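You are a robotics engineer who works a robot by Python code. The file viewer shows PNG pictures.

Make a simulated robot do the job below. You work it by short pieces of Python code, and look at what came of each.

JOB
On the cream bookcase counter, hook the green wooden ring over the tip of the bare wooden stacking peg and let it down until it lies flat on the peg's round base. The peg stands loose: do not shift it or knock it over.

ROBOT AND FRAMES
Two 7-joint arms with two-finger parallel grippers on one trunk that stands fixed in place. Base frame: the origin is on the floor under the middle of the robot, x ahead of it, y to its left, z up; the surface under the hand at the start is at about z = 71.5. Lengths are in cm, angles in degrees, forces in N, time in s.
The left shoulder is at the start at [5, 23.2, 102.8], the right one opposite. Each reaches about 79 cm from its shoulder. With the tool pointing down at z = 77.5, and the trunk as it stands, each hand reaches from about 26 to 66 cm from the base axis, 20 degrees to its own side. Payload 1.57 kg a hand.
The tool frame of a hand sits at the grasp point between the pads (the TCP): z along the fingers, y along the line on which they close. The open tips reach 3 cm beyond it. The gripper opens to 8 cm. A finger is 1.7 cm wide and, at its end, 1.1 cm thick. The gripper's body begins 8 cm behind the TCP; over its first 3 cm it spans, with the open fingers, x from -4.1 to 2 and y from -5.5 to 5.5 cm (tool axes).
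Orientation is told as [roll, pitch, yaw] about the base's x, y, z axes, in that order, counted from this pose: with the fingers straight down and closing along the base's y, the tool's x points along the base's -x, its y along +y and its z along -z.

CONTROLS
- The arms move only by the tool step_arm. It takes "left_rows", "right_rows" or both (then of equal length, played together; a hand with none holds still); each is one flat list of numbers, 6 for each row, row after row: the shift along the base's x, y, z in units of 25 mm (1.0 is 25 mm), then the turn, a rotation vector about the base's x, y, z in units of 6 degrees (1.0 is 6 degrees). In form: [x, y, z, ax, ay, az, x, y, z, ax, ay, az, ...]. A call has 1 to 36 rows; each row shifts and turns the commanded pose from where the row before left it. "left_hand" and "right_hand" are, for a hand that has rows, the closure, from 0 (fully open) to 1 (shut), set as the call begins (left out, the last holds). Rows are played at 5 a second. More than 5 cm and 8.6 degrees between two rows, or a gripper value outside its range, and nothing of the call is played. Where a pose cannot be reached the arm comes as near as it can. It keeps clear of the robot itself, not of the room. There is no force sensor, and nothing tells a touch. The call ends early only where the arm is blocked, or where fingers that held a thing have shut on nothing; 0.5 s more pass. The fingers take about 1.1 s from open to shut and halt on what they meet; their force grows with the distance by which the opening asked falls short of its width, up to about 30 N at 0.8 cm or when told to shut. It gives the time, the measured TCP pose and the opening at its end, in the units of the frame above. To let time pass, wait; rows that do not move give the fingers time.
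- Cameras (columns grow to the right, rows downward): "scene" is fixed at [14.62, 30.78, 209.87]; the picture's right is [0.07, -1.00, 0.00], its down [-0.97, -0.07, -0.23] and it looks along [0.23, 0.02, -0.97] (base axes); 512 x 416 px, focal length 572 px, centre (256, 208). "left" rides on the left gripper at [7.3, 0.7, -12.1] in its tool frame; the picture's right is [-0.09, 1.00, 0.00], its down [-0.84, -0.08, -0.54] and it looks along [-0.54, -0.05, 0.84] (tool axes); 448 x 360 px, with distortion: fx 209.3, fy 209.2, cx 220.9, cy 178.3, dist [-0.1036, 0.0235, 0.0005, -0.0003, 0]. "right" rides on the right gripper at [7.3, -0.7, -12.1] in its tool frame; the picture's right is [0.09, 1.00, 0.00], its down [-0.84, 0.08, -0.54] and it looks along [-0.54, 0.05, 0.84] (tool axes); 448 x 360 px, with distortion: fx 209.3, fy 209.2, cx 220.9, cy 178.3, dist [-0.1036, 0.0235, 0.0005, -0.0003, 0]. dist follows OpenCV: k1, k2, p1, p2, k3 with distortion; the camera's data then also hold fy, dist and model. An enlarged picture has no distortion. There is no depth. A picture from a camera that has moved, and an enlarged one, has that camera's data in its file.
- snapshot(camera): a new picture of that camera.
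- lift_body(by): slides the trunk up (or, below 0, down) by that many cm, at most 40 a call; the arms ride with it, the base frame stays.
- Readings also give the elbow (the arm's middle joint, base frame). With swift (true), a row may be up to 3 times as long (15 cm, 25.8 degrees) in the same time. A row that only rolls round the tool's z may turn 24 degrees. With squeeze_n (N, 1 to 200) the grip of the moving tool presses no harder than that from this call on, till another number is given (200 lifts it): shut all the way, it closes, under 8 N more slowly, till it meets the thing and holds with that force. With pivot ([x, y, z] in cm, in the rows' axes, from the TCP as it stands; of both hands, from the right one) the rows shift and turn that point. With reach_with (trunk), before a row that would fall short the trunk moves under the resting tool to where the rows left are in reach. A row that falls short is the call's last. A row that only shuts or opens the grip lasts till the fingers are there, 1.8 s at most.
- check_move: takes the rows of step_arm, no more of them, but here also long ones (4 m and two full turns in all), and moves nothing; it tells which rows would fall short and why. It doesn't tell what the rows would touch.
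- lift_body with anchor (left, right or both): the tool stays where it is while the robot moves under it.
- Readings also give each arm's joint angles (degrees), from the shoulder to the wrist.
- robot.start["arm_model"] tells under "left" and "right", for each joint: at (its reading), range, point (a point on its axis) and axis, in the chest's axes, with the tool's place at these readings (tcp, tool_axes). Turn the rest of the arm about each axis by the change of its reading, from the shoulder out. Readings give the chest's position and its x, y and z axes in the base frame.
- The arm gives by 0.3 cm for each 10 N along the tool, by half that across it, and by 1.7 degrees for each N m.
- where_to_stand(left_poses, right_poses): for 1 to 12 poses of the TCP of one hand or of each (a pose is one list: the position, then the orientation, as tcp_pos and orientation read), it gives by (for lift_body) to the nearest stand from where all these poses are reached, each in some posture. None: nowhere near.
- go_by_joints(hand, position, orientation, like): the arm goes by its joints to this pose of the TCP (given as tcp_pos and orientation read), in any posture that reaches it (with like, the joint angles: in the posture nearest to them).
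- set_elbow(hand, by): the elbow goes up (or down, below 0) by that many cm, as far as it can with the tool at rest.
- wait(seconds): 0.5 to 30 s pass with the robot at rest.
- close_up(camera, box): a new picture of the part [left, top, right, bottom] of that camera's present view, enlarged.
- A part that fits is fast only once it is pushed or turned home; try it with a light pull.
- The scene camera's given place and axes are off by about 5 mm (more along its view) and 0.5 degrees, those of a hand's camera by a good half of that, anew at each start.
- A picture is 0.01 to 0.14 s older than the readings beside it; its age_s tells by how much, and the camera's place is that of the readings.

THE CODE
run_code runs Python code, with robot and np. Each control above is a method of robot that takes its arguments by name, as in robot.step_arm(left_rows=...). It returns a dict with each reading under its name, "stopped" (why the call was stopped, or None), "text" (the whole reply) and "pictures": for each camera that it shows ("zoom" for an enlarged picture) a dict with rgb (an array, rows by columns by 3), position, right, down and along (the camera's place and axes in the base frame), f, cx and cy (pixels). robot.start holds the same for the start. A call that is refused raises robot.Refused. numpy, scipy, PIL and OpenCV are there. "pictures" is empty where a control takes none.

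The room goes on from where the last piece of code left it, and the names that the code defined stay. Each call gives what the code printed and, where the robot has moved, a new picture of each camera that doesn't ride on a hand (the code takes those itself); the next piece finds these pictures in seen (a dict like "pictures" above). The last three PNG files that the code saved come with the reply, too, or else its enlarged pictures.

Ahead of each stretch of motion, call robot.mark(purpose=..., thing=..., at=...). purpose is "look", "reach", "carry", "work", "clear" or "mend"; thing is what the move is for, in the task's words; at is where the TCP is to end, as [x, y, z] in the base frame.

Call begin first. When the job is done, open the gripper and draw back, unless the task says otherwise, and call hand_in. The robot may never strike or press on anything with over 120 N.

Request:
begin()

```text
The code runs in /workdir/runs/start0.
t: 0.0
left_tcp_pos: [39.21, 44.14, 91.88]
left_orientation: [-0.1, 0.0, 0.0]
left_grip_width: 7.98
left_joint angles: [69.5, 74.2, -45.5, 97.1, 87.3, -115.2, 20.2]
left_elbow: [14.23, 51.11, 100.9]
right_tcp_pos: [48.15, 0.09, 101.49]
right_orientation: [0.0, 0.1, 0.0]
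right_grip_width: 8.04
right_joint angles: [114.0, 1.8, -89.3, 56.8, -70.3, 104.0, -122.3]
right_elbow: [31.75, -22.03, 114.72]
trunk travel left (down, up): [-19.6, 24.7]
chest position: [0.01, -0.05, 102.76]
chest axes: [[1.0, 0.0, 0.0], [0.0, 1.0, 0.0], [0.0, 0.0, 1.0]]
at 0 s; pictures: scene
```

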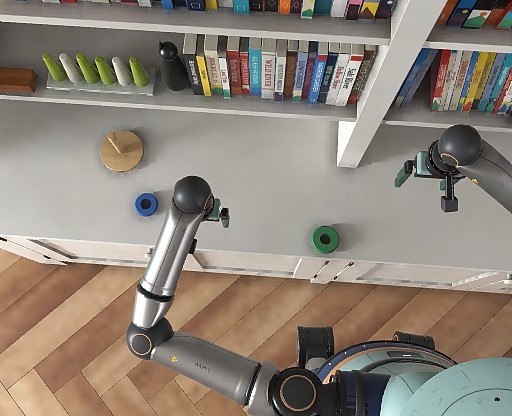

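```python
import json
print(robot.start.keys())
print(robot.start['arm_model'])
p=robot.start['pictures']['scene']; print({k:v for k,v in p.items() if k!='rgb'})
from PIL import Image
z1=robot.close_up(camera='scene',box=[82,110,162,190])
z2=robot.close_up(camera='scene',box=[290,205,360,275])
for z in (z1,z2):
    print(z['text']); print({k:(v if k!='rgb' else v.shape) for k,v in z['pictures']['zoom'].items()})
```

```text
dict_keys(['stopped', 'text', 't', 'left_tcp_pos', 'left_orientation', 'left_grip_width', 'left_joint angles', 'left_elbow', 'right_tcp_pos', 'right_orientation', 'right_grip_width', 'right_joint angles', 'right_elbow', 'trunk travel left (down, up)', 'chest position', 'chest axes', 'pictures', 'arm_model'])
{'left': {'at': [69.51, 74.23, -45.49, 97.08, 87.33, -115.17, 20.15], 'range': [[-66.0, 170.0], [-23.0, 147.0], [-147.0, 147.0], [2.0, 144.0], [-164.0, 164.0], [-115.0, 115.0], [-172.0, 172.0]], 'point': [[5.0, 16.77, 0.0], [5.0, 23.21, 0.0], [7.25, 31.71, -0.84], [14.27, 51.16, -1.97], [22.75, 50.19, 1.82], [39.23, 44.16, 10.06], [39.22, 44.16, 4.56]], 'axis': [[0.0, -1.0, 0.0], [0.3501, 0.0, 0.9367], [-0.2546, -0.9623, 0.0952], [0.3823, -0.1906, -0.9042], [-0.8501, 0.311, -0.425], [-0.344, -0.939, 0.0009], [0.0006, 0.0007, 1.0]], 'slides': [False, False, False, False, False, False, False], 'tcp': [39.22, 44.15, -10.94], 'tool_axes': [[-1.0, -0.0006, 0.0006], [-0.0006, 1.0, -0.0007], [-0.0006, -0.0007, -1.0]]}, 'right': {'at': [113.99, 1.75, -89.26, 56.85, -70.31, 104.0, -122.29], 'range': [[-66.0, 170.0], [-23.0, 147.0], [-147.0, 147.0], [2.0, 144.0], [-164.0, 164.0], [-115.0, 115.0], [-172.0, 172.0]], 'point': [[5.0, -16.77, 0.0], [5.0, -23.21, 0.0], [13.07, -23.48, 3.59], [31.94, -22.11, 12.01], [38.17, -15.78, 14.88], [48.22, 0.12, 19.58], [48.22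, 0.12, 14.08]], 'axis': [[0.0, -1.0, 0.0], [0.4065, 0.0, -0.9137], [0.9132, -0.0306, 0.4063], [-0.4068, -0.0129, 0.9134], [0.5184, 0.82, 0.2425], [-0.8453, 0.5344, 0.0], [0.0003, 0.0004, -1.0]], 'slides': [False, False, False, False, False, False, False], 'tcp': [48.22, 0.12, -1.42], 'tool_axes': [[-1.0, 0.0002, -0.0003], [0.0002, 1.0, 0.0004], [0.0003, 0.0004, -1.0]]}}
{'position': array([ 14.62,  30.78, 209.87]), 'right': array([ 0.0739, -0.9973,  0.    ]), 'down': array([-0.9711, -0.0719, -0.2276]), 'along': array([ 0.227 ,  0.0168, -0.9738]), 'f': 571.5, 'cx': 256.0, 'cy': 208.0, 'age_s': 0.101}
5.20 times; it has an f, cx and cy of its own
{'position': array([ 14.62,  30.78, 209.87]), 'right': array([ 0.0739, -0.9973,  0.    ]), 'down': array([-0.9711, -0.0719, -0.2276]), 'along': array([ 0.227 ,  0.0168, -0.9738]), 'f': 2971.7, 'cx': 952.8, 'cy': 509.6, 'age_s': 0.101, 'rgb': (416, 512, 3)}
5.94 times; it has an f, cx and cy of its own
{'position': array([ 14.62,  30.78, 209.87]), 'right': array([ 0.0739, -0.9973,  0.    ]), 'down': array([-0.9711, -0.0719, -0.2276]), 'along': array([ 0.227 ,  0.0168, -0.9738]), 'f': 3396.2, 'cx': -154.1, 'cy': 17.8, 'age_s': 0.101, 'rgb': (416, 512, 3)}
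at 0 s; pictures: 002_zoom.png, 003_zoom.png
```

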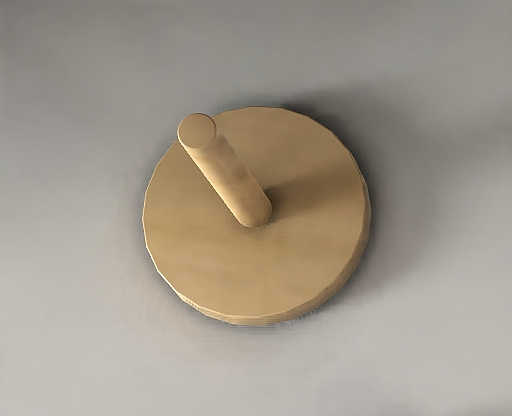

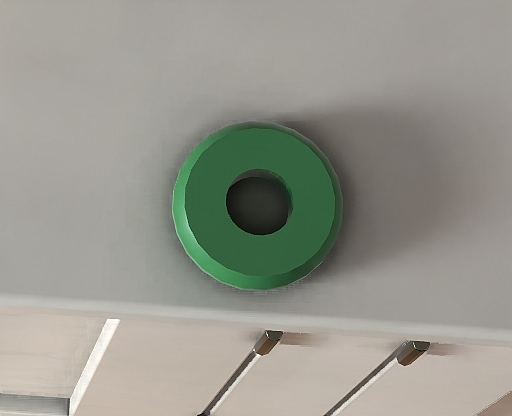

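```python
import cv2
def ray(p,u,v):
    if 'dist' in p and p['dist'] is not None:
        K=np.array([[p['f'],0,p['cx']],[0,p.get('fy',p['f']),p['cy']],[0,0,1.]])
        a,b=cv2.undistortPoints(np.array([[[u,v]]],float),K,np.array(p['dist'],float))[0,0]
    else: a,b=(u-p['cx'])/p['f'],(v-p['cy'])/p['f']
    return np.array(p['along'])+a*np.array(p['right'])+b*np.array(p['down'])
def onz(p,u,v,z):
    d=ray(p,u,v); o=np.array(p['position']); return o+d*(z-o[2])/d[2]
def proj(p,X):
    d=np.array(X,float)-p['position']; c=np.array([d@p['right'],d@p['down'],d@p['along']])
    if 'dist' in p and p['dist'] is not None:
        K=np.array([[p['f'],0,p['cx']],[0,p.get('fy',p['f']),p['cy']],[0,0,1.]])
        return cv2.projectPoints(c.reshape(1,3),np.zeros(3),np.zeros(3),K,np.array(p['dist'],float))[0][0,0]
    return np.array([p['cx']+p['f']*c[0]/c[2],p['cy']+p['f']*c[1]/c[2]])
np.set_printoptions(precision=2,suppress=True)
P=z1['pictures']['zoom'];R=z2['pictures']['zoom']
for z in (72.5,73,73.5): print('base',z,onz(P,254,211,z),onz(P,143,211,z),onz(P,365,211,z))
for z in (80,82,84,86): print('tip',z,onz(P,197,131,z),onz(P,178,131,z),onz(P,216,131,z))
for z in (73,74,75): print('ring',z,onz(R,259,201,z),onz(R,226,201,z),onz(R,292,201,z),onz(R,172,205,z),onz(R,342,205,z))
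a=robot.snapshot(camera='left'); b=robot.snapshot(camera='right')
print({k:v for k,v in a['pictures']['left'].items() if k!='rgb'})
Image.fromarray(a['pictures']['left']['rgb']).resize((896,720)).save('l.png')
Image.fromarray(b['pictures']['right']['rgb']).resize((896,720)).save('r.png')
Image.fromarray(robot.close_up(camera='scene',box=[0,0,300,244])['pictures']['zoom']['rgb']).resize((1024,832)).save('s.png')
```

```text
base 72.5 [59.   68.13 72.5 ] [58.6  73.51 72.5 ] [59.4  62.75 72.5 ]
base 73 [58.84 67.99 73.  ] [58.44 73.35 73.  ] [59.23 62.63 73.  ]
base 73.5 [58.67 67.86 73.5 ] [58.28 73.2  73.5 ] [59.07 62.51 73.5 ]
tip 80 [60.25 69.21 80.  ] [60.18 70.09 80.  ] [60.31 68.34 80.  ]
tip 82 [59.54 68.62 82.  ] [59.48 69.48 82.  ] [59.61 67.76 82.  ]
tip 84 [58.84 68.03 84.  ] [58.78 68.88 84.  ] [58.9  67.18 84.  ]
tip 86 [58.14 67.44 86.  ] [58.08 68.27 86.  ] [58.2 66.6 86. ]
ring 73 [40.1  15.74 73.  ] [40.01 17.08 73.  ] [40.2  14.39 73.  ] [39.68 19.27 73.  ] [40.19 12.35 73.  ]
ring 74 [39.92 15.85 74.  ] [39.82 17.18 74.  ] [40.02 14.51 74.  ] [39.49 19.36 74.  ] [40.   12.48 74.  ]
ring 75 [39.73 15.96 75.  ] [39.63 17.28 75.  ] [39.83 14.63 75.  ] [39.31 19.44 75.  ] [39.82 12.62 75.  ]
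{'position': array([ 31.98,  44.79, 104.1 ]), 'right': array([ 0.09,  1.  , -0.  ]), 'down': array([ 0.84, -0.08,  0.54]), 'along': array([ 0.54, -0.05, -0.84]), 'f': 209.3, 'cx': 220.9, 'cy': 178.3, 'fy': 209.2, 'dist': array([-0.1 ,  0.02,  0.  , -0.  ,  0.  ]), 'model': 'radial', 'age_s': 0.03}
at 0 s; pictures: l.png, r.png, s.png
```

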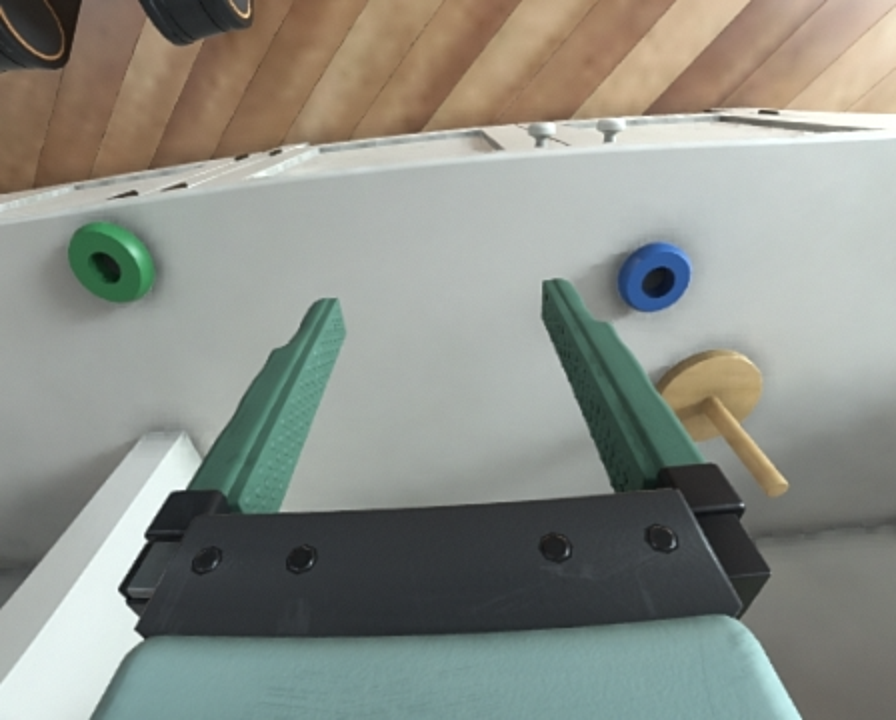

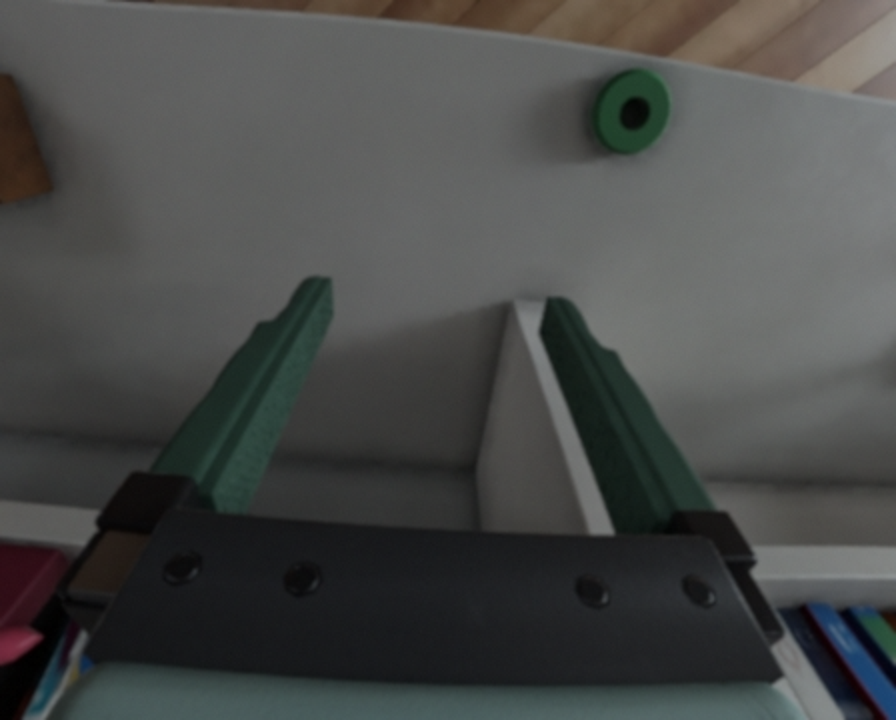

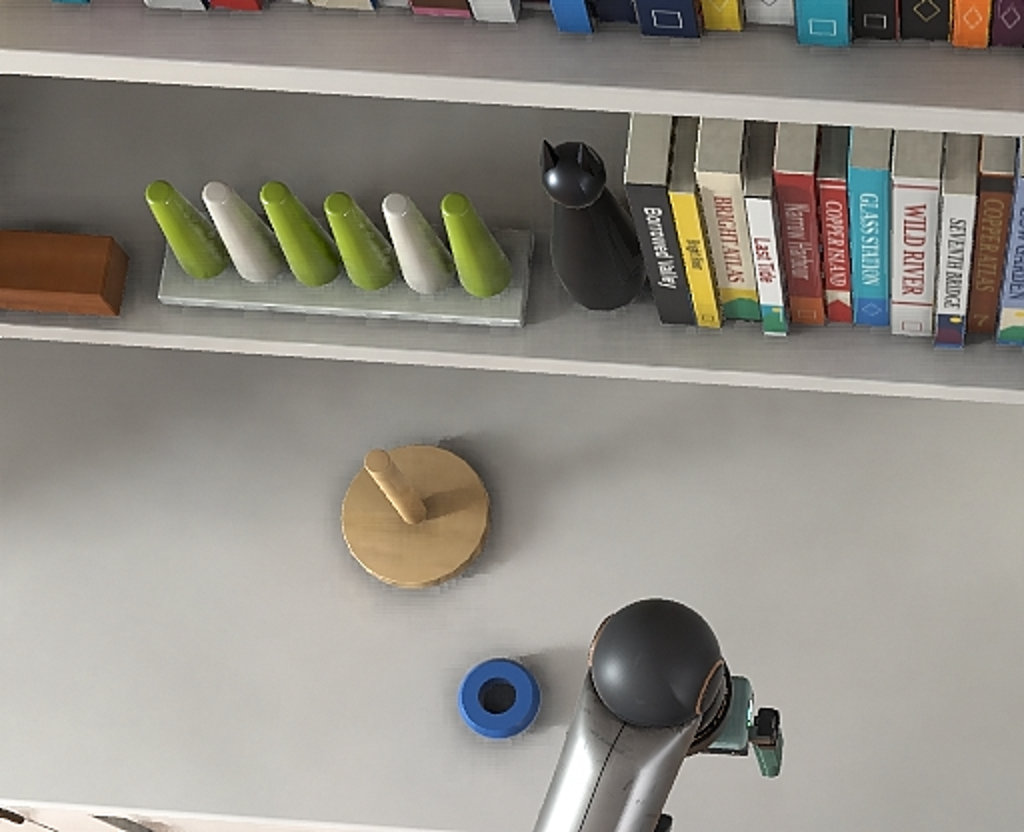

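```python
S=robot.start['pictures']['scene']
print('upright foot',onz(S,338,166,71.5),onz(S,357,168,71.5))
for z in (98,100,102,104,106): print(z,onz(S,356,121,z),onz(S,120,105,z),onz(S,0,98,z))
print('blue',onz(S,146,204,73.5))
print('edge',onz(S,0,235,71.5),onz(S,325,258,71.5))
def zoom(cam,box,name=None,s=2):
    p=robot.close_up(camera=cam,box=box)['pictures']['zoom']
    if name: 
        im=Image.fromarray(p['rgb']); im.resize((im.width*s,im.height*s),Image.BICUBIC).save(name)
    return p
L0r=zoom('left',[20,100,95,160],'a.png')
L0p=zoom('left',[305,165,420,257],'b.png')
G=zoom('scene',[385,115,505,220],'c.png')
for p in (L0r,L0p,G): print({k:(v if k!='rgb' else v.shape) for k,v in p.items()})
```

```text
upright foot [59.29 13.28 71.5 ] [59.12  8.47 71.5 ]
98 [60.81 13.3  98.  ] [60.73 62.81 98.  ] [60.43 88.2  98.  ]
100 [ 59.98  13.61 100.  ] [ 59.9   62.24 100.  ] [ 59.61  87.18 100.  ]
102 [ 59.16  13.92 102.  ] [ 59.08  61.67 102.  ] [ 58.79  86.15 102.  ]
104 [ 58.33  14.24 104.  ] [ 58.25  61.09 104.  ] [ 57.97  85.12 104.  ]
106 [ 57.51  14.55 106.  ] [ 57.43  60.52 106.  ] [ 57.15  84.1  106.  ]
blue [45.42 60.13 73.5 ]
edge [35.42 95.45 71.5 ] [35.64 15.48 71.5 ]
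{'position': array([ 31.98,  44.79, 104.1 ]), 'right': array([ 0.09,  1.  , -0.  ]), 'down': array([ 0.84, -0.08,  0.54]), 'along': array([ 0.54, -0.05, -0.84]), 'f': 1030.5, 'cx': 1091.8, 'cy': 439.3, 'age_s': 0.03, 'rgb': (358, 448, 3)}
{'position': array([ 31.98,  44.79, 104.1 ]), 'right': array([ 0.09,  1.  , -0.  ]), 'down': array([ 0.84, -0.08,  0.54]), 'along': array([ 0.54, -0.05, -0.84]), 'f': 698.3, 'cx': -285.9, 'cy': 58.8, 'age_s': 0.03, 'rgb': (358, 448, 3)}
{'position': array([ 14.62,  30.78, 209.87]), 'right': array([ 0.07, -1.  ,  0.  ]), 'down': array([-0.97, -0.07, -0.23]), 'along': array([ 0.23,  0.02, -0.97]), 'f': 2264.1, 'cx': -492.8, 'cy': 368.5, 'age_s': 0.101, 'rgb': (416, 512, 3)}
at 0 s; pictures: a.png, b.png, c.png
```

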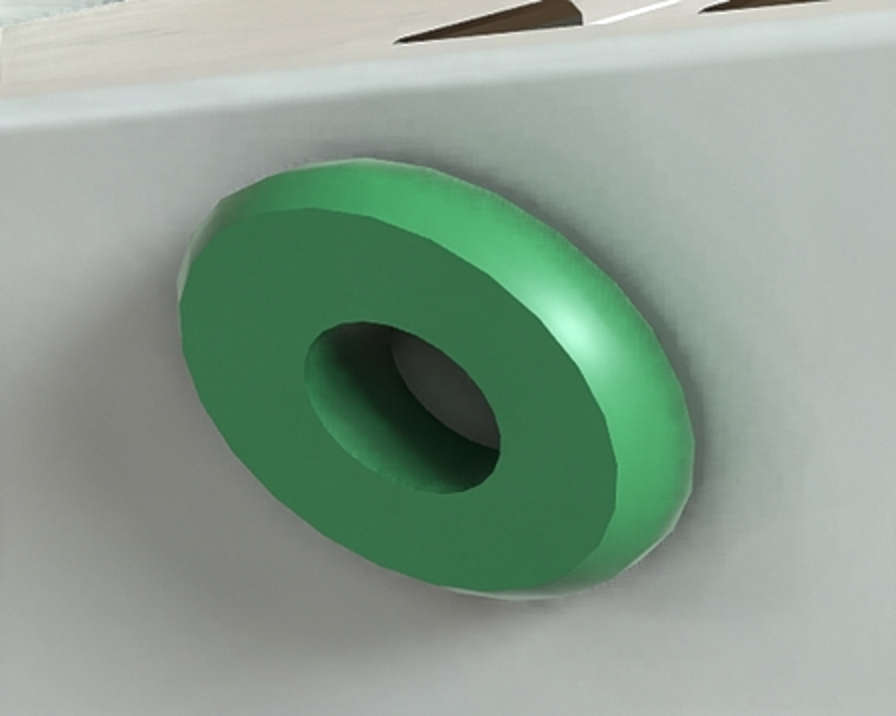

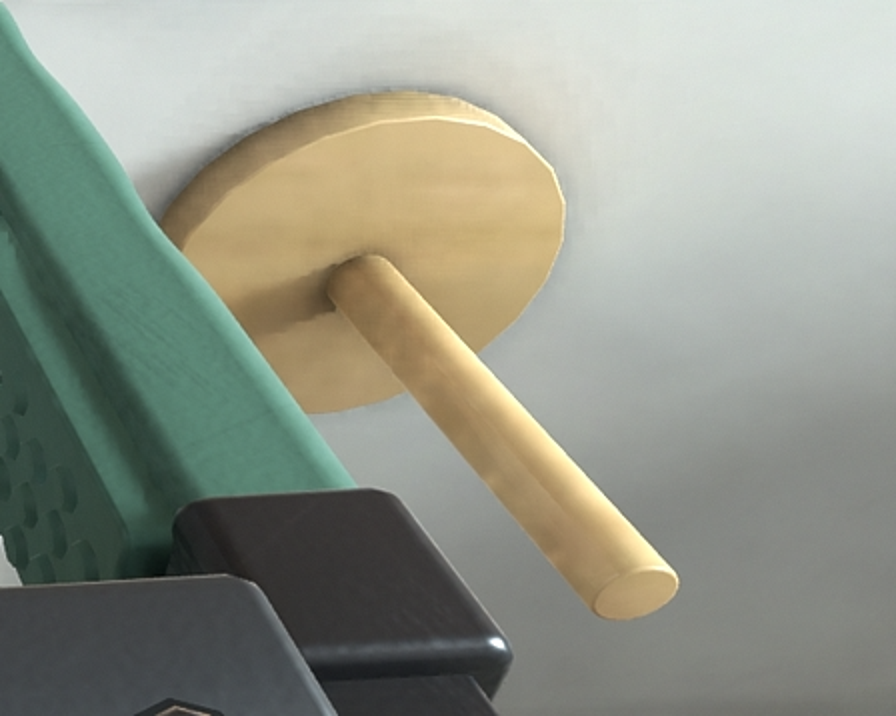

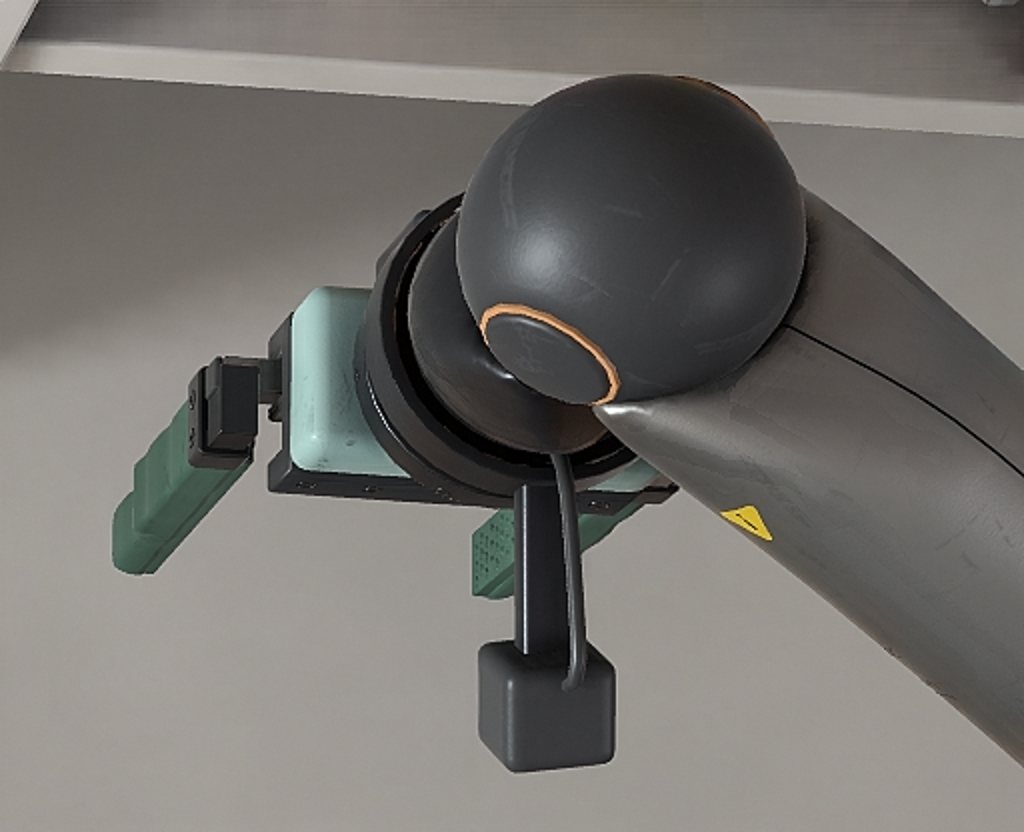

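```python
from scipy.spatial.transform import Rotation as Rot
from scipy.optimize import least_squares
def tri(obs):
    A=np.zeros((3,3));b=np.zeros(3)
    for p,u,v in obs:
        d=ray(p,u,v);d/=np.linalg.norm(d);M=np.eye(3)-np.outer(d,d);A+=M;b+=M@p['position']
    X=np.linalg.solve(A,b)
    return X,[float(np.linalg.norm(np.cross(X-p['position'],ray(p,u,v)/np.linalg.norm(ray(p,u,v))))) for p,u,v in obs]
print('ring top',tri([(R,259,201),(L0r,402/2,407/2)]))
print('peg tip',tri([(P,197,131),(L0p,636/2,594/2)]))
print('peg foot',tri([(P,254,210),(L0p,360/2,280/2)]))
def circ(p,pts,z,s=2):
    X=np.array([onz(p,u/s,v/s,z)[:2] for u,v in pts])
    r=least_squares(lambda q:np.linalg.norm(X-q[:2],axis=1)-q[2],[*X.mean(0),2]);return r.x,np.abs(r.fun).max()
for z in (73.3,73.6,73.9):
    print(z,'top',circ(L0r,[(181,330),(200,250),(250,215),(315,208),(435,241),(545,325),(604,412),(617,470),(600,540),(550,582),(445,585),(330,530),(230,440)],z),'hole',circ(L0r,[(305,370),(330,327),(370,321),(440,350),(490,405),(500,450),(480,483),(440,493),(380,475),(325,425)],z))
for z in (71.3,71.5,71.7): print(z,[onz(L0r,u/2,v/2,z) for u,v in [(392,345),(405,385),(445,425),(495,447)]])
R0=np.diag([-1.,1,-1])
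def RT(tilt,yaw): return Rot.from_euler('z',yaw,degrees=True)*Rot.from_euler('y',-tilt,degrees=True)
for tilt in (35,40,45,50):
  for yaw in (25,40,55):
    r=RT(tilt,yaw); zt=r.as_matrix()@R0[:,2]
    poses=[[*(np.array([58.8,68,z])-2.3*zt),*r.as_euler('xyz',degrees=True)] for z in (74,87.5)]
    print(tilt,yaw,robot.where_to_stand(left_poses=[list(map(float,q)) for q in poses])['text'])
```

```text
ring top (array([40.41, 15.74, 72.84]), [0.27206694734851455, 0.2720669473485139])
peg tip (array([58.56, 67.8 , 84.79]), [0.002584568756804642, 0.0025845687568125815])
peg foot (array([58.31, 67.53, 74.75]), [0.013994424261133447, 0.01399442426113645])
73.3 top (array([40.57, 16.2 ,  3.06]), np.float64(0.08561122599300441)) hole (array([40.59, 16.16,  1.38]), np.float64(0.012160616283848125))
73.6 top (array([40.49, 16.47,  3.03]), np.float64(0.08477735040843193)) hole (array([40.51, 16.44,  1.37]), np.float64(0.012042168711928758))
73.9 top (array([40.4 , 16.75,  3.  ]), np.float64(0.08394347484636899)) hole (array([40.43, 16.71,  1.35]), np.float64(0.011923721139361465))
71.3 [array([40.11, 14.72, 71.3 ]), array([40.77, 14.55, 71.3 ]), array([41.48, 14.83, 71.3 ]), array([41.92, 15.46, 71.3 ])]
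71.5 [array([40.06, 14.9 , 71.5 ]), array([40.71, 14.74, 71.5 ]), array([41.42, 15.02, 71.5 ]), array([41.86, 15.64, 71.5 ])]
71.7 [array([40.01, 15.09, 71.7 ]), array([40.66, 14.92, 71.7 ]), array([41.36, 15.2 , 71.7 ]), array([41.8 , 15.82, 71.7 ])]
35 25 by: None
35 40 by: None
35 55 by: None
40 25 by: None
40 40 by: None
40 55 by: None
45 25 by: None
45 40 by: 0.0
45 55 by: None
50 25 by: -10.0
50 40 by: -10.0
50 55 by: -10.0
at 0 s; pictures: scene
```

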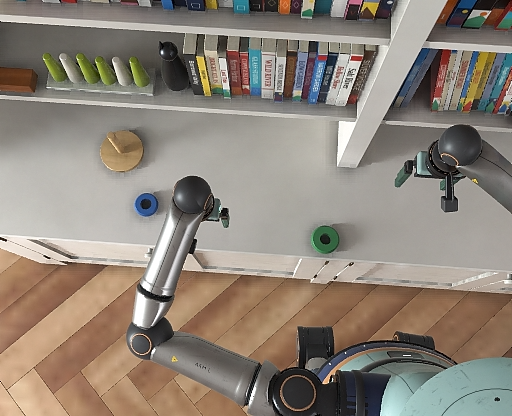

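```python
def seg(p0,r0,p1,r1):
    return [*((np.array(p1)-p0)/2.5),*((r1*r0.inv()).as_rotvec(degrees=True)/6)]
def tcp_for(c,r,off=np.array([0.2,0,2.4])): return np.array(c,float)-r.as_matrix()@R0@off
p_start=np.array(robot.start['left_tcp_pos']); r_start=Rot.from_euler('xyz',robot.start['left_orientation'],degrees=True)
for tilt in (46,50):
  for yaw in (-30,-10,10):
    ra=RT(tilt,yaw); rb=RT(tilt,40)
    W=[(p_start,r_start),(tcp_for([37,16.3,78],ra),ra),(tcp_for([40.5,16.3,72.5],ra),ra),(tcp_for([41,20,82],ra),ra),(tcp_for([59.7,68.8,87],rb),rb),(tcp_for([59.7,68.8,74],rb),rb),(tcp_for([53,63,83],rb),rb)]
    rows=[]
    for i in range(len(W)-1): rows+=seg(*W[i],*W[i+1])
    c=robot.check_move(left_rows=list(map(float,rows)))
    print(tilt,yaw,c['text'])
print(c.keys())
```

```text
46 -30 left hand would fall short: row 1, 2 (row 1: joint 4 at its end (1 is at the shoulder); short by 7.5 cm and 14.0 degrees; another posture of the arm reaches the last pose; with reach_with the robot looks for a place from which the rows are in reach)
46 -10 left hand would fall short: row 1, 2, 3 (row 1: joint 4 at its end (1 is at the shoulder); short by 10.5 cm and 16.0 degrees; another posture of the arm reaches the last pose; with reach_with the robot looks for a place from which the rows are in reach)
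46 10 left hand would fall short: row 1, 2, 3 (row 1: joint 4 at its end (1 is at the shoulder); short by 11.1 cm and 17.0 degrees; another posture of the arm reaches the last pose; with reach_with the robot looks for a place from which the rows are in reach)
50 -30 left hand would fall short: row 1, 2 (row 1: joint 4 at its end (1 is at the shoulder); short by 8.6 cm and 16.0 degrees; another posture of the arm reaches the last pose; with reach_with the robot looks for a place from which the rows are in reach)
50 -10 left hand would fall short: row 1, 2, 3, 4 (row 1: joint 4 at its end (1 is at the shoulder); short by 11.6 cm and 20.0 degrees; another posture of the arm reaches the last pose; with reach_with the robot looks for a place from which the rows are in reach)
50 10 left hand would fall short: row 1, 2, 3, 4 (row 1: joint 4 at its end (1 is at the shoulder); short by 12.5 cm and 21.0 degrees; another posture of the arm reaches the last pose; with reach_with the robot looks for a place from which the rows are in reach)
dict_keys(['stopped', 'text', 'left hand would fall short', 'pictures'])
at 0 s; pictures: scene
```

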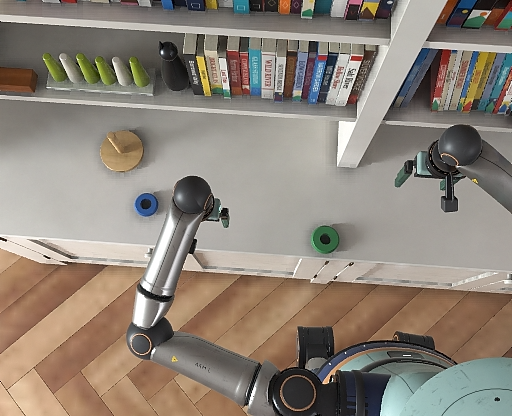

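```python
M=robot.start['arm_model']['left']
def fk(q,chest=np.array([0,0,102.8])):
    Rm=np.eye(3);t=np.zeros(3);pts=[]
    for i in range(7):
        a=np.array(M['axis'][i]);a/=np.linalg.norm(a);p=np.array(M['point'][i])
        pts.append(Rm@p+t+chest)
        Ri=Rot.from_rotvec(a*np.radians(q[i]-M['at'][i])).as_matrix()
        t=Rm@(p-Ri@p)+t;Rm=Rm@Ri
    return Rm@np.array(M['tcp'])+t+chest,Rm,np.array(pts)
for j4 in (2,10,20,30,40,60,97,120,135,144):
    q=list(M['at']);q[3]=j4;_,_,pts=fk(q);print(j4,np.linalg.norm(pts[5]-pts[1]))
sh=np.array([5,23.2,102.8])
for tilt in (46,49):
  for yaw in (-45,-55,-65,-75):
    ra=RT(tilt,yaw); rb=RT(tilt,40); za=ra.as_matrix()@R0[:,2]
    g=tcp_for([40.5,16.3,72.5],ra)
    W=[(p_start,r_start),(g-6*za,ra),(g,ra),(g+[1,1,4],ra),(tcp_for([52,42,85],RT(tilt,-10)),RT(tilt,-10)),(tcp_for([59.7,68.8,87],rb),rb),(tcp_for([59.7,68.8,74],rb),rb),(tcp_for([53,63,83],rb),rb)]
    rows=[]
    for i in range(len(W)-1): rows+=seg(*W[i],*W[i+1])
    c=robot.check_move(left_rows=list(map(float,rows)))
    print(tilt,yaw,[round(np.linalg.norm(p-21*r.as_matrix()@R0[:,2]-sh),1) for p,r in W],c['text'])
```

```text
2 58.014452936465254
10 58.081565009689086
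20 57.76772821972112
30 57.01436074655691
40 55.8272008804002
60 52.190912377434564
97 41.402343465309954
120 32.450334507078466
135 25.88713349748094
144 21.730395054932487
46 -45 [np.float64(41.4), np.float64(24.2), np.float64(27.9), np.float64(27.3), np.float64(37.5), np.float64(54.5), np.float64(55.9), np.float64(45.8)] every row is in reach
46 -55 [np.float64(41.4), np.float64(27.4), np.float64(30.2), np.float64(29.7), np.float64(37.5), np.float64(54.5), np.float64(55.9), np.float64(45.8)] every row is in reach
46 -65 [np.float64(41.4), np.float64(30.8), np.float64(32.7), np.float64(32.4), np.float64(37.5), np.float64(54.5), np.float64(55.9), np.float64(45.8)] every row is in reach
46 -75 [np.float64(41.4), np.float64(34.3), np.float64(35.4), np.float64(35.2), np.float64(37.5), np.float64(54.5), np.float64(55.9), np.float64(45.8)] every row is in reach
49 -45 [np.float64(41.4), np.float64(24.3), np.float64(28.0), np.float64(27.2), np.float64(37.0), np.float64(53.7), np.float64(55.3), np.float64(45.0)] every row is in reach
49 -55 [np.float64(41.4), np.float64(27.7), np.float64(30.4), np.float64(29.8), np.float64(37.0), np.float64(53.7), np.float64(55.3), np.float64(45.0)] every row is in reach
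49 -65 [np.float64(41.4), np.float64(31.2), np.float64(33.0), np.float64(32.6), np.float64(37.0), np.float64(53.7), np.float64(55.3), np.float64(45.0)] every row is in reach
49 -75 [np.float64(41.4), np.float64(34.8), np.float64(35.8), np.float64(35.5), np.float64(37.0), np.float64(53.7), np.float64(55.3), np.float64(45.0)] every row is in reach
at 0 s; pictures: scene
```

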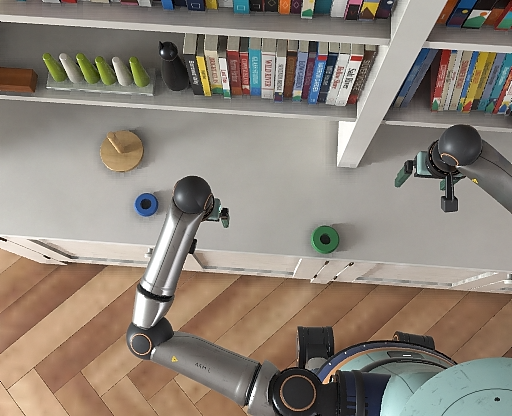

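```python
def rectify(p,c,z,half=5,n=700):
    xs=np.linspace(half,-half,n)
    X=np.stack([np.repeat((c[0]+xs)[:,None],n,1),np.repeat((c[1]+xs)[None,:],n,0),np.full((n,n),z)],-1)-p['position']
    w=X@p['along'];u=p['cx']+p['f']*(X@p['right'])/w;v=p['cy']+p['f']*(X@p['down'])/w
    return cv2.remap(p['rgb'],(u-.5).astype('f4'),(v-.5).astype('f4'),cv2.INTER_CUBIC)
A=rectify(L0r,[40.55,16.25],73.4);B=rectify(R,[40.03,15.78],73.4)
Image.fromarray(np.hstack([A,B])).save('a.png')
for im in (A,B):
    g=cv2.GaussianBlur(im[:,:,1].astype('f4'),(0,0),1.5)
    th=np.radians(np.arange(360));rr=np.linspace(2.8,3.25,91)
    u=349.5-np.outer(np.sin(th),rr)*69.9;v=349.5-np.outer(np.cos(th),rr)*69.9
    pr=cv2.remap(g,u.astype('f4'),v.astype('f4'),cv2.INTER_LINEAR)
    e=rr[np.abs(np.gradient(cv2.GaussianBlur(pr,(9,1),2),axis=1)).argmax(1)]
    from scipy.ndimage import median_filter
    e2=np.clip(e-median_filter(e,25,mode='wrap'),-.05,.05)
    F=np.fft.rfft(e2);k=np.argsort(-np.abs(F))[:3];print([(int(i),round(abs(F[i]),2),round(-np.degrees(np.angle(F[i]))/i,1)) for i in k if i>0])
```

```text
[(24, np.float64(2.2), np.float64(-7.3)), (15, np.float64(0.62), np.float64(10.0))]
[(24, np.float64(2.06), np.float64(-6.9)), (23, np.float64(0.87), np.float64(6.5))]
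at 0 s; pictures: a.png
```

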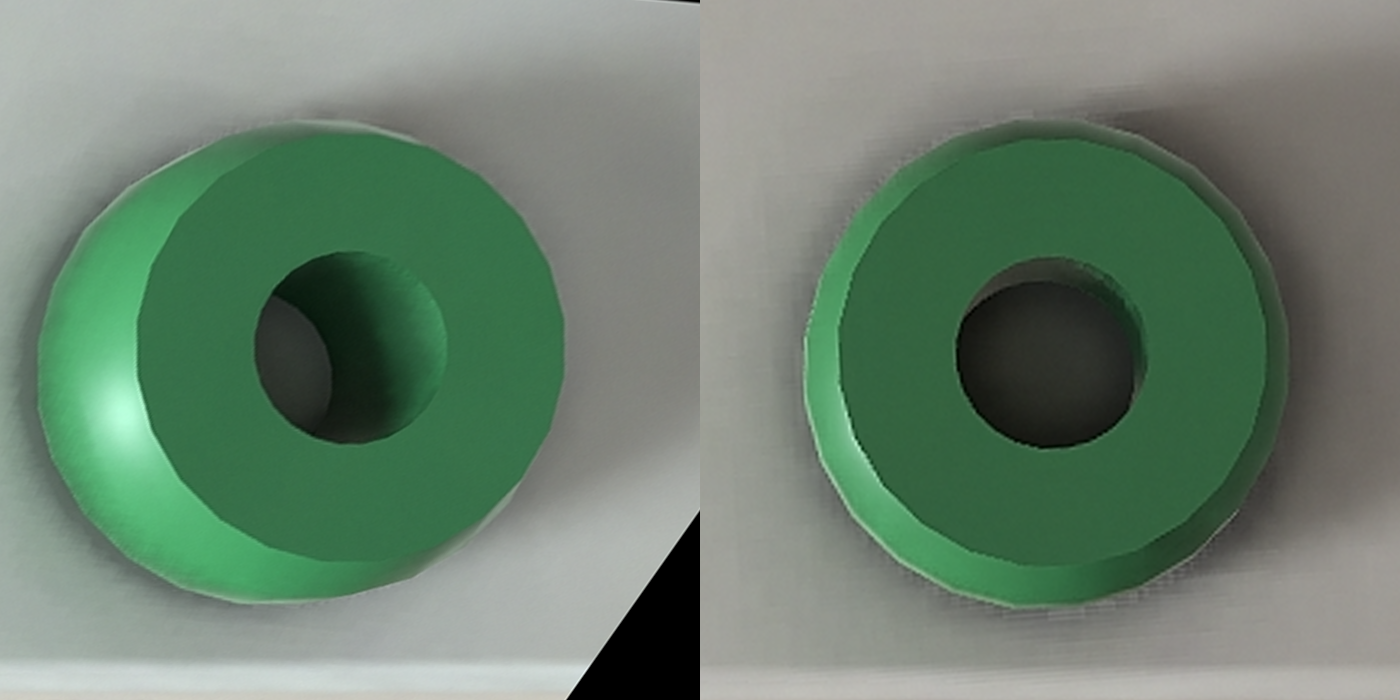

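```python
from scipy.spatial.transform import Slerp
cur={'p':p_start.copy(),'r':r_start}
def rows_from(poses):
    rows=[];p,r=cur['p'],cur['r']
    for p1,r1 in poses: rows+=seg(p,r,p1,r1);p,r=np.array(p1),r1
    return list(map(float,rows))
def ease(n,a=0.25):
    t=(np.arange(n)+.5)/n;v=np.minimum(1,np.minimum(t,1-t)/a);return np.cumsum(v)/v.sum()
def line(p1,r1,n):
    rv=(r1*cur['r'].inv()).as_rotvec()
    return [(cur['p']+s*(np.array(p1)-cur['p']),Rot.from_rotvec(s*rv)*cur['r']) for s in ease(n)]
def play(poses,**kw):
    global last
    last=robot.step_arm(left_rows=rows_from(poses),**kw)
    cur['p'],cur['r']=np.array(poses[-1][0]),poses[-1][1]
    print('aim',cur['p'],cur['r'].as_euler('xyz',degrees=True));print(last['text']);return last
ra=RT(48,-60);za=ra.as_matrix()@R0[:,2]
g=tcp_for([40.5,16.2,72.4],ra,np.array([0.3,0,2.5]))
pre=g-4.5*za+[0,0,2]
ps=line(pre,ra,15)
c=robot.check_move(left_rows=rows_from(ps));print(c['text'])
if 'every row' in c['text']:
    robot.mark(purpose='reach',thing='green wooden ring',at=list(map(float,g)))
    play(ps,left_hand=0)
    L1=robot.snapshot(camera='left')['pictures']['left'];Image.fromarray(L1['rgb']).resize((896,720)).save('l.png')
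    u,v=proj(L1,[40.5,16.2,72.4]);print(u,v)
    L1r=zoom('left',[int(u-75),int(v-45),int(u+75),int(v+75)],'a.png')
```

```text
every row is in reach
aim [38.   20.53 79.31] [  0. -48. -60.]
t: 3.3
left_tcp_pos: [37.95, 20.49, 79.31]
left_orientation: [-0.2, -47.8, -60.0]
left_grip_width: 7.98
left_joint angles: [38.2, 83.1, -57.0, 127.9, 94.7, -33.9, -27.8]
left_elbow: [9.15, 52.38, 99.55]
right_tcp_pos: [48.16, 0.09, 101.49]
right_orientation: [0.0, 0.1, 0.0]
right_grip_width: 8.04
right_joint angles: [114.0, 1.8, -89.3, 56.9, -70.3, 104.0, -122.3]
right_elbow: [31.75, -22.03, 114.72]
left joints allow a turn about the tool's z of: [140.0, -200.0]
trunk travel left (down, up): [-19.6, 24.7]
chest position: [0.01, -0.05, 102.76]
chest axes: [[1.0, 0.0, -0.0001], [0.0, 1.0, 0.0], [0.0001, 0.0, 1.0]]
219.44120057550697 112.18668170598218
at 3 s; pictures: scene, l.png, a.png
```

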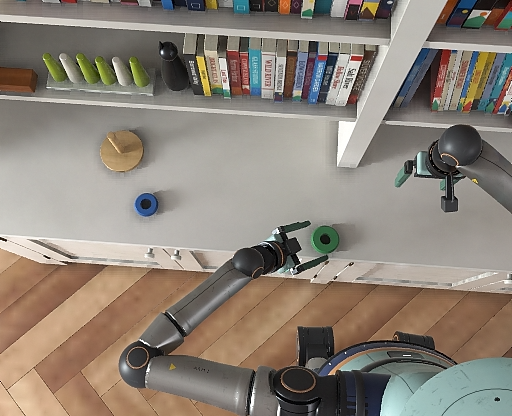

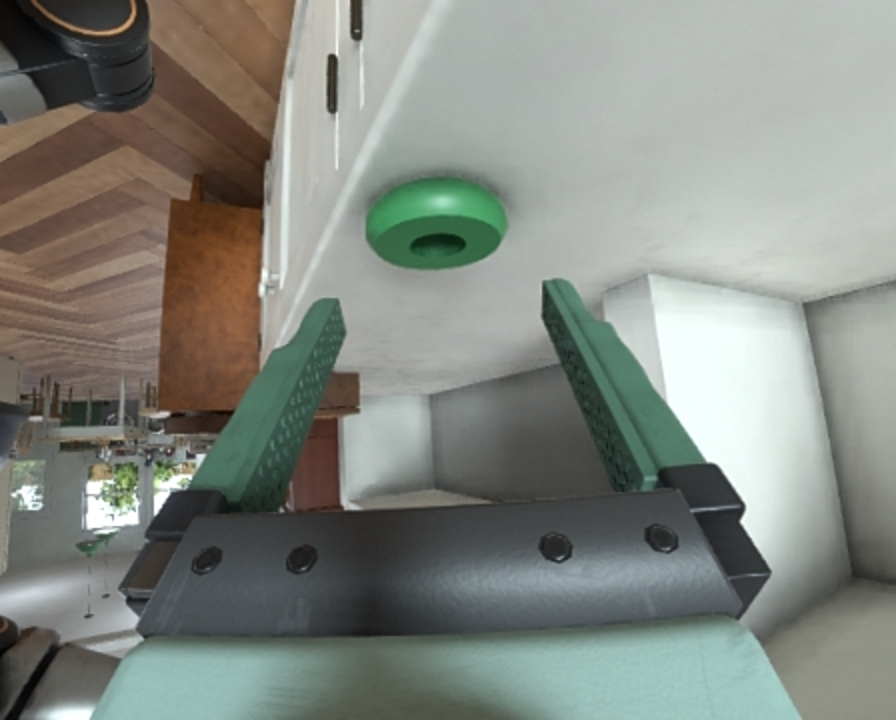

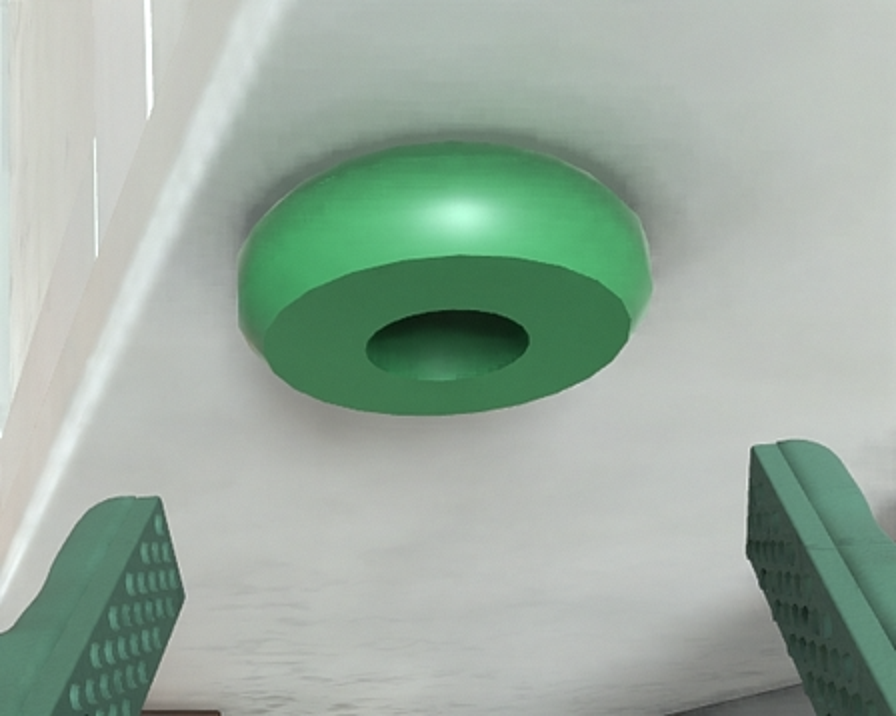

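```python
top1=[(265,350),(280,312),(330,281),(400,261),(470,255),(550,264),(610,290),(631,325),(615,358),(560,393),(480,412),(420,415),(340,407),(285,382)]
hole1=[(366,349),(385,324),(420,313),(460,309),(505,318),(529,340),(512,363),(475,376),(435,380),(390,372)]
for z in (73.0,73.3,73.6): print(z,circ(L1r,top1,z),circ(L1r,hole1,z))
def toolpose(rd): return np.array(rd['left_tcp_pos']),Rot.from_euler('xyz',rd['left_orientation'],degrees=True).as_matrix()@R0
pt,Rt=toolpose(last)
print('cam in tool',Rt.T@(L1r['position']-pt))
for X,uv in [((.85,-4,3),(160,497)),((-.85,-4,3),(185,597)),((.85,4,3),(751,447)),((-.85,4,3),(747,553))]:
    d=Rt.T@ray(L1r,uv[0]/2,uv[1]/2);o=Rt.T@(L1r['position']-pt)
    print(X,2*proj(L1r,pt+Rt@X),uv,o+d*(3-o[2])/d[2])
S1=zoom('scene',[265,205,350,280],'s.png')
for X in [(.85,-4,3),(-.85,-4,3),(.85,4,3),(-.85,4,3)]: print(X,2*proj(S1,pt+Rt@X),pt+Rt@X)
pose1=(pt,Rt)
```

```text
73.0 (array([40.94, 15.09,  3.22]), np.float64(0.045952791979521734)) (array([40.92, 15.11,  1.44]), np.float64(0.04128762245874196))
73.3 (array([40.64, 15.68,  3.12]), np.float64(0.04442949501051663)) (array([40.61, 15.69,  1.4 ]), np.float64(0.03991897195201144))
73.6 (array([40.33, 16.27,  3.01]), np.float64(0.04290619804775275)) (array([40.31, 16.28,  1.35]), np.float64(0.03855032147368642))
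cam in tool [  7.24   0.69 -12.07]
(0.85, -4, 3) [157.07 485.78] (160, 497) [ 0.68 -4.    3.  ]
(-0.85, -4, 3) [183.81 594.06] (185, 597) [-0.9  -3.99  3.  ]
(0.85, 4, 3) [747.63 435.22] (751, 447) [0.68 4.05 3.  ]
(-0.85, 4, 3) [742.85 548.67] (747, 553) [-0.92  4.06  3.  ]
(0.85, -4, 3) [659.17 563.43] [35.3  17.06 76.67]
(-0.85, -4, 3) [714.18 531.18] [35.87 16.07 77.93]
(0.85, 4, 3) [488.96 229.31] [42.24 21.05 76.66]
(-0.85, 4, 3) [541.89 194.69] [42.81 20.06 77.92]
at 3 s; pictures: s.png
```

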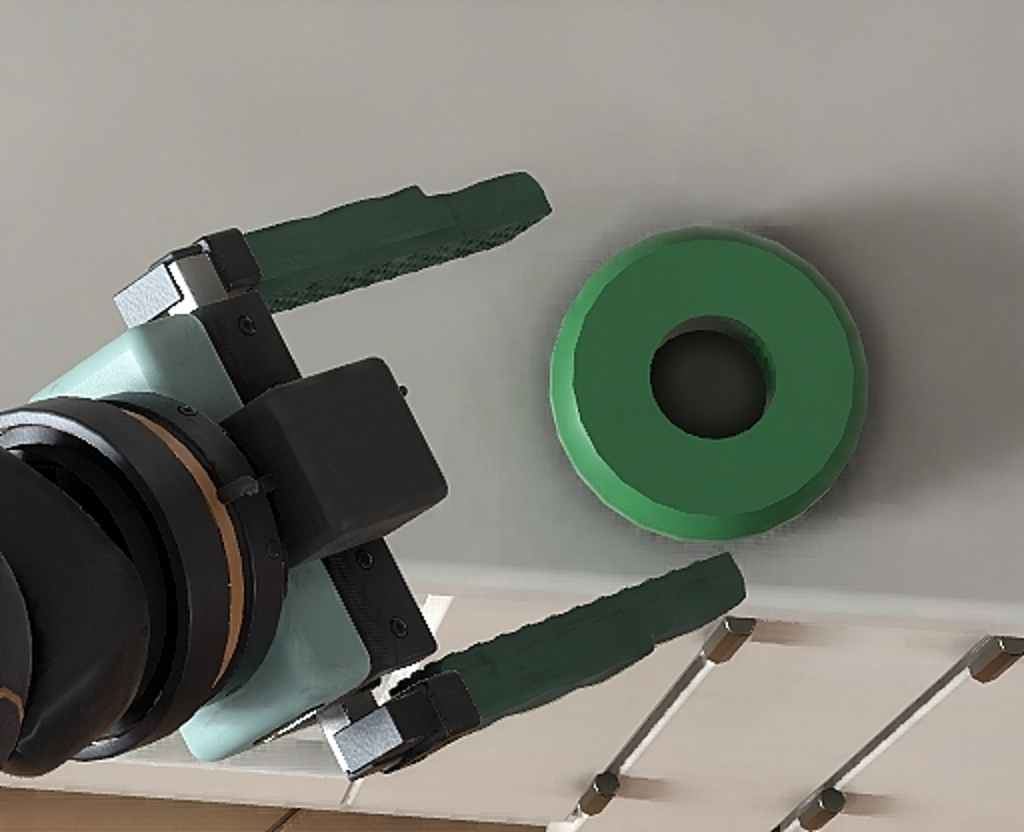

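```python
g=tcp_for([40.45,16.07,72.42],ra,np.array([0.35,0,2.55]))
robot.mark(purpose='reach',thing='green wooden ring',at=list(map(float,g)))
play(line(g,ra,7))
L2=zoom('left',[150,95,295,211],'a.png')
pt,Rt=toolpose(last);print(pt+Rt@[.85,4,3],pt+Rt@[.85,-4,3])
if last['stopped'] is None and np.linalg.norm(pt-g)<0.25:
    play([(g,ra)],left_hand=1,squeeze_n=25)
    L3=zoom('left',[150,95,295,211],'b.png')
    S3=zoom('scene',[280,205,365,280],'s.png')
    pose3=toolpose(last)
```

```text
aim [39.62 17.51 74.39] [  0. -48. -60.]
t: 5.1
left_tcp_pos: [39.74, 17.54, 74.28]
left_orientation: [-0.1, -47.7, -59.8]
left_grip_width: 7.98
left_joint angles: [38.1, 72.3, -63.2, 122.3, 80.7, -32.1, -20.7]
left_elbow: [12.01, 50.87, 95.14]
right_tcp_pos: [48.16, 0.09, 101.48]
right_orientation: [0.0, 0.1, 0.0]
right_grip_width: 8.04
right_joint angles: [113.9, 1.8, -89.3, 57.0, -70.4, 103.9, -122.2]
right_elbow: [32.03, -22.04, 115.02]
left joints allow a turn about the tool's z of: [150.0, -190.0]
trunk travel left (down, up): [-19.6, 24.7]
chest position: [-0.08, -0.03, 102.84]
chest axes: [[1.0, 0.0, -0.0001], [0.0, 1.0, 0.0], [0.0001, 0.0, 1.0]]
[44.02 18.12 71.63] [37.1  14.11 71.64]
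aim [39.62 17.51 74.39] [  0. -48. -60.]
t: 6.1
left_tcp_pos: [39.74, 17.55, 74.28]
left_orientation: [-0.1, -47.9, -59.9]
left_grip_width: 6.79
left_joint angles: [38.1, 72.3, -63.2, 122.3, 80.7, -32.1, -20.6]
left_elbow: [12.01, 50.87, 95.14]
right_tcp_pos: [48.16, 0.09, 101.49]
right_orientation: [0.0, 0.1, 0.0]
right_grip_width: 8.04
right_joint angles: [113.9, 1.8, -89.3, 57.0, -70.4, 103.9, -122.2]
right_elbow: [32.03, -22.04, 115.02]
left joints allow a turn about the tool's z of: [150.0, -190.0]
trunk travel left (down, up): [-19.6, 24.7]
chest position: [-0.08, -0.03, 102.84]
chest axes: [[1.0, 0.0, 0.0], [0.0, 1.0, 0.0], [0.0, 0.0, 1.0]]
at 6 s; pictures: scene, a.png, b.png, s.png
```

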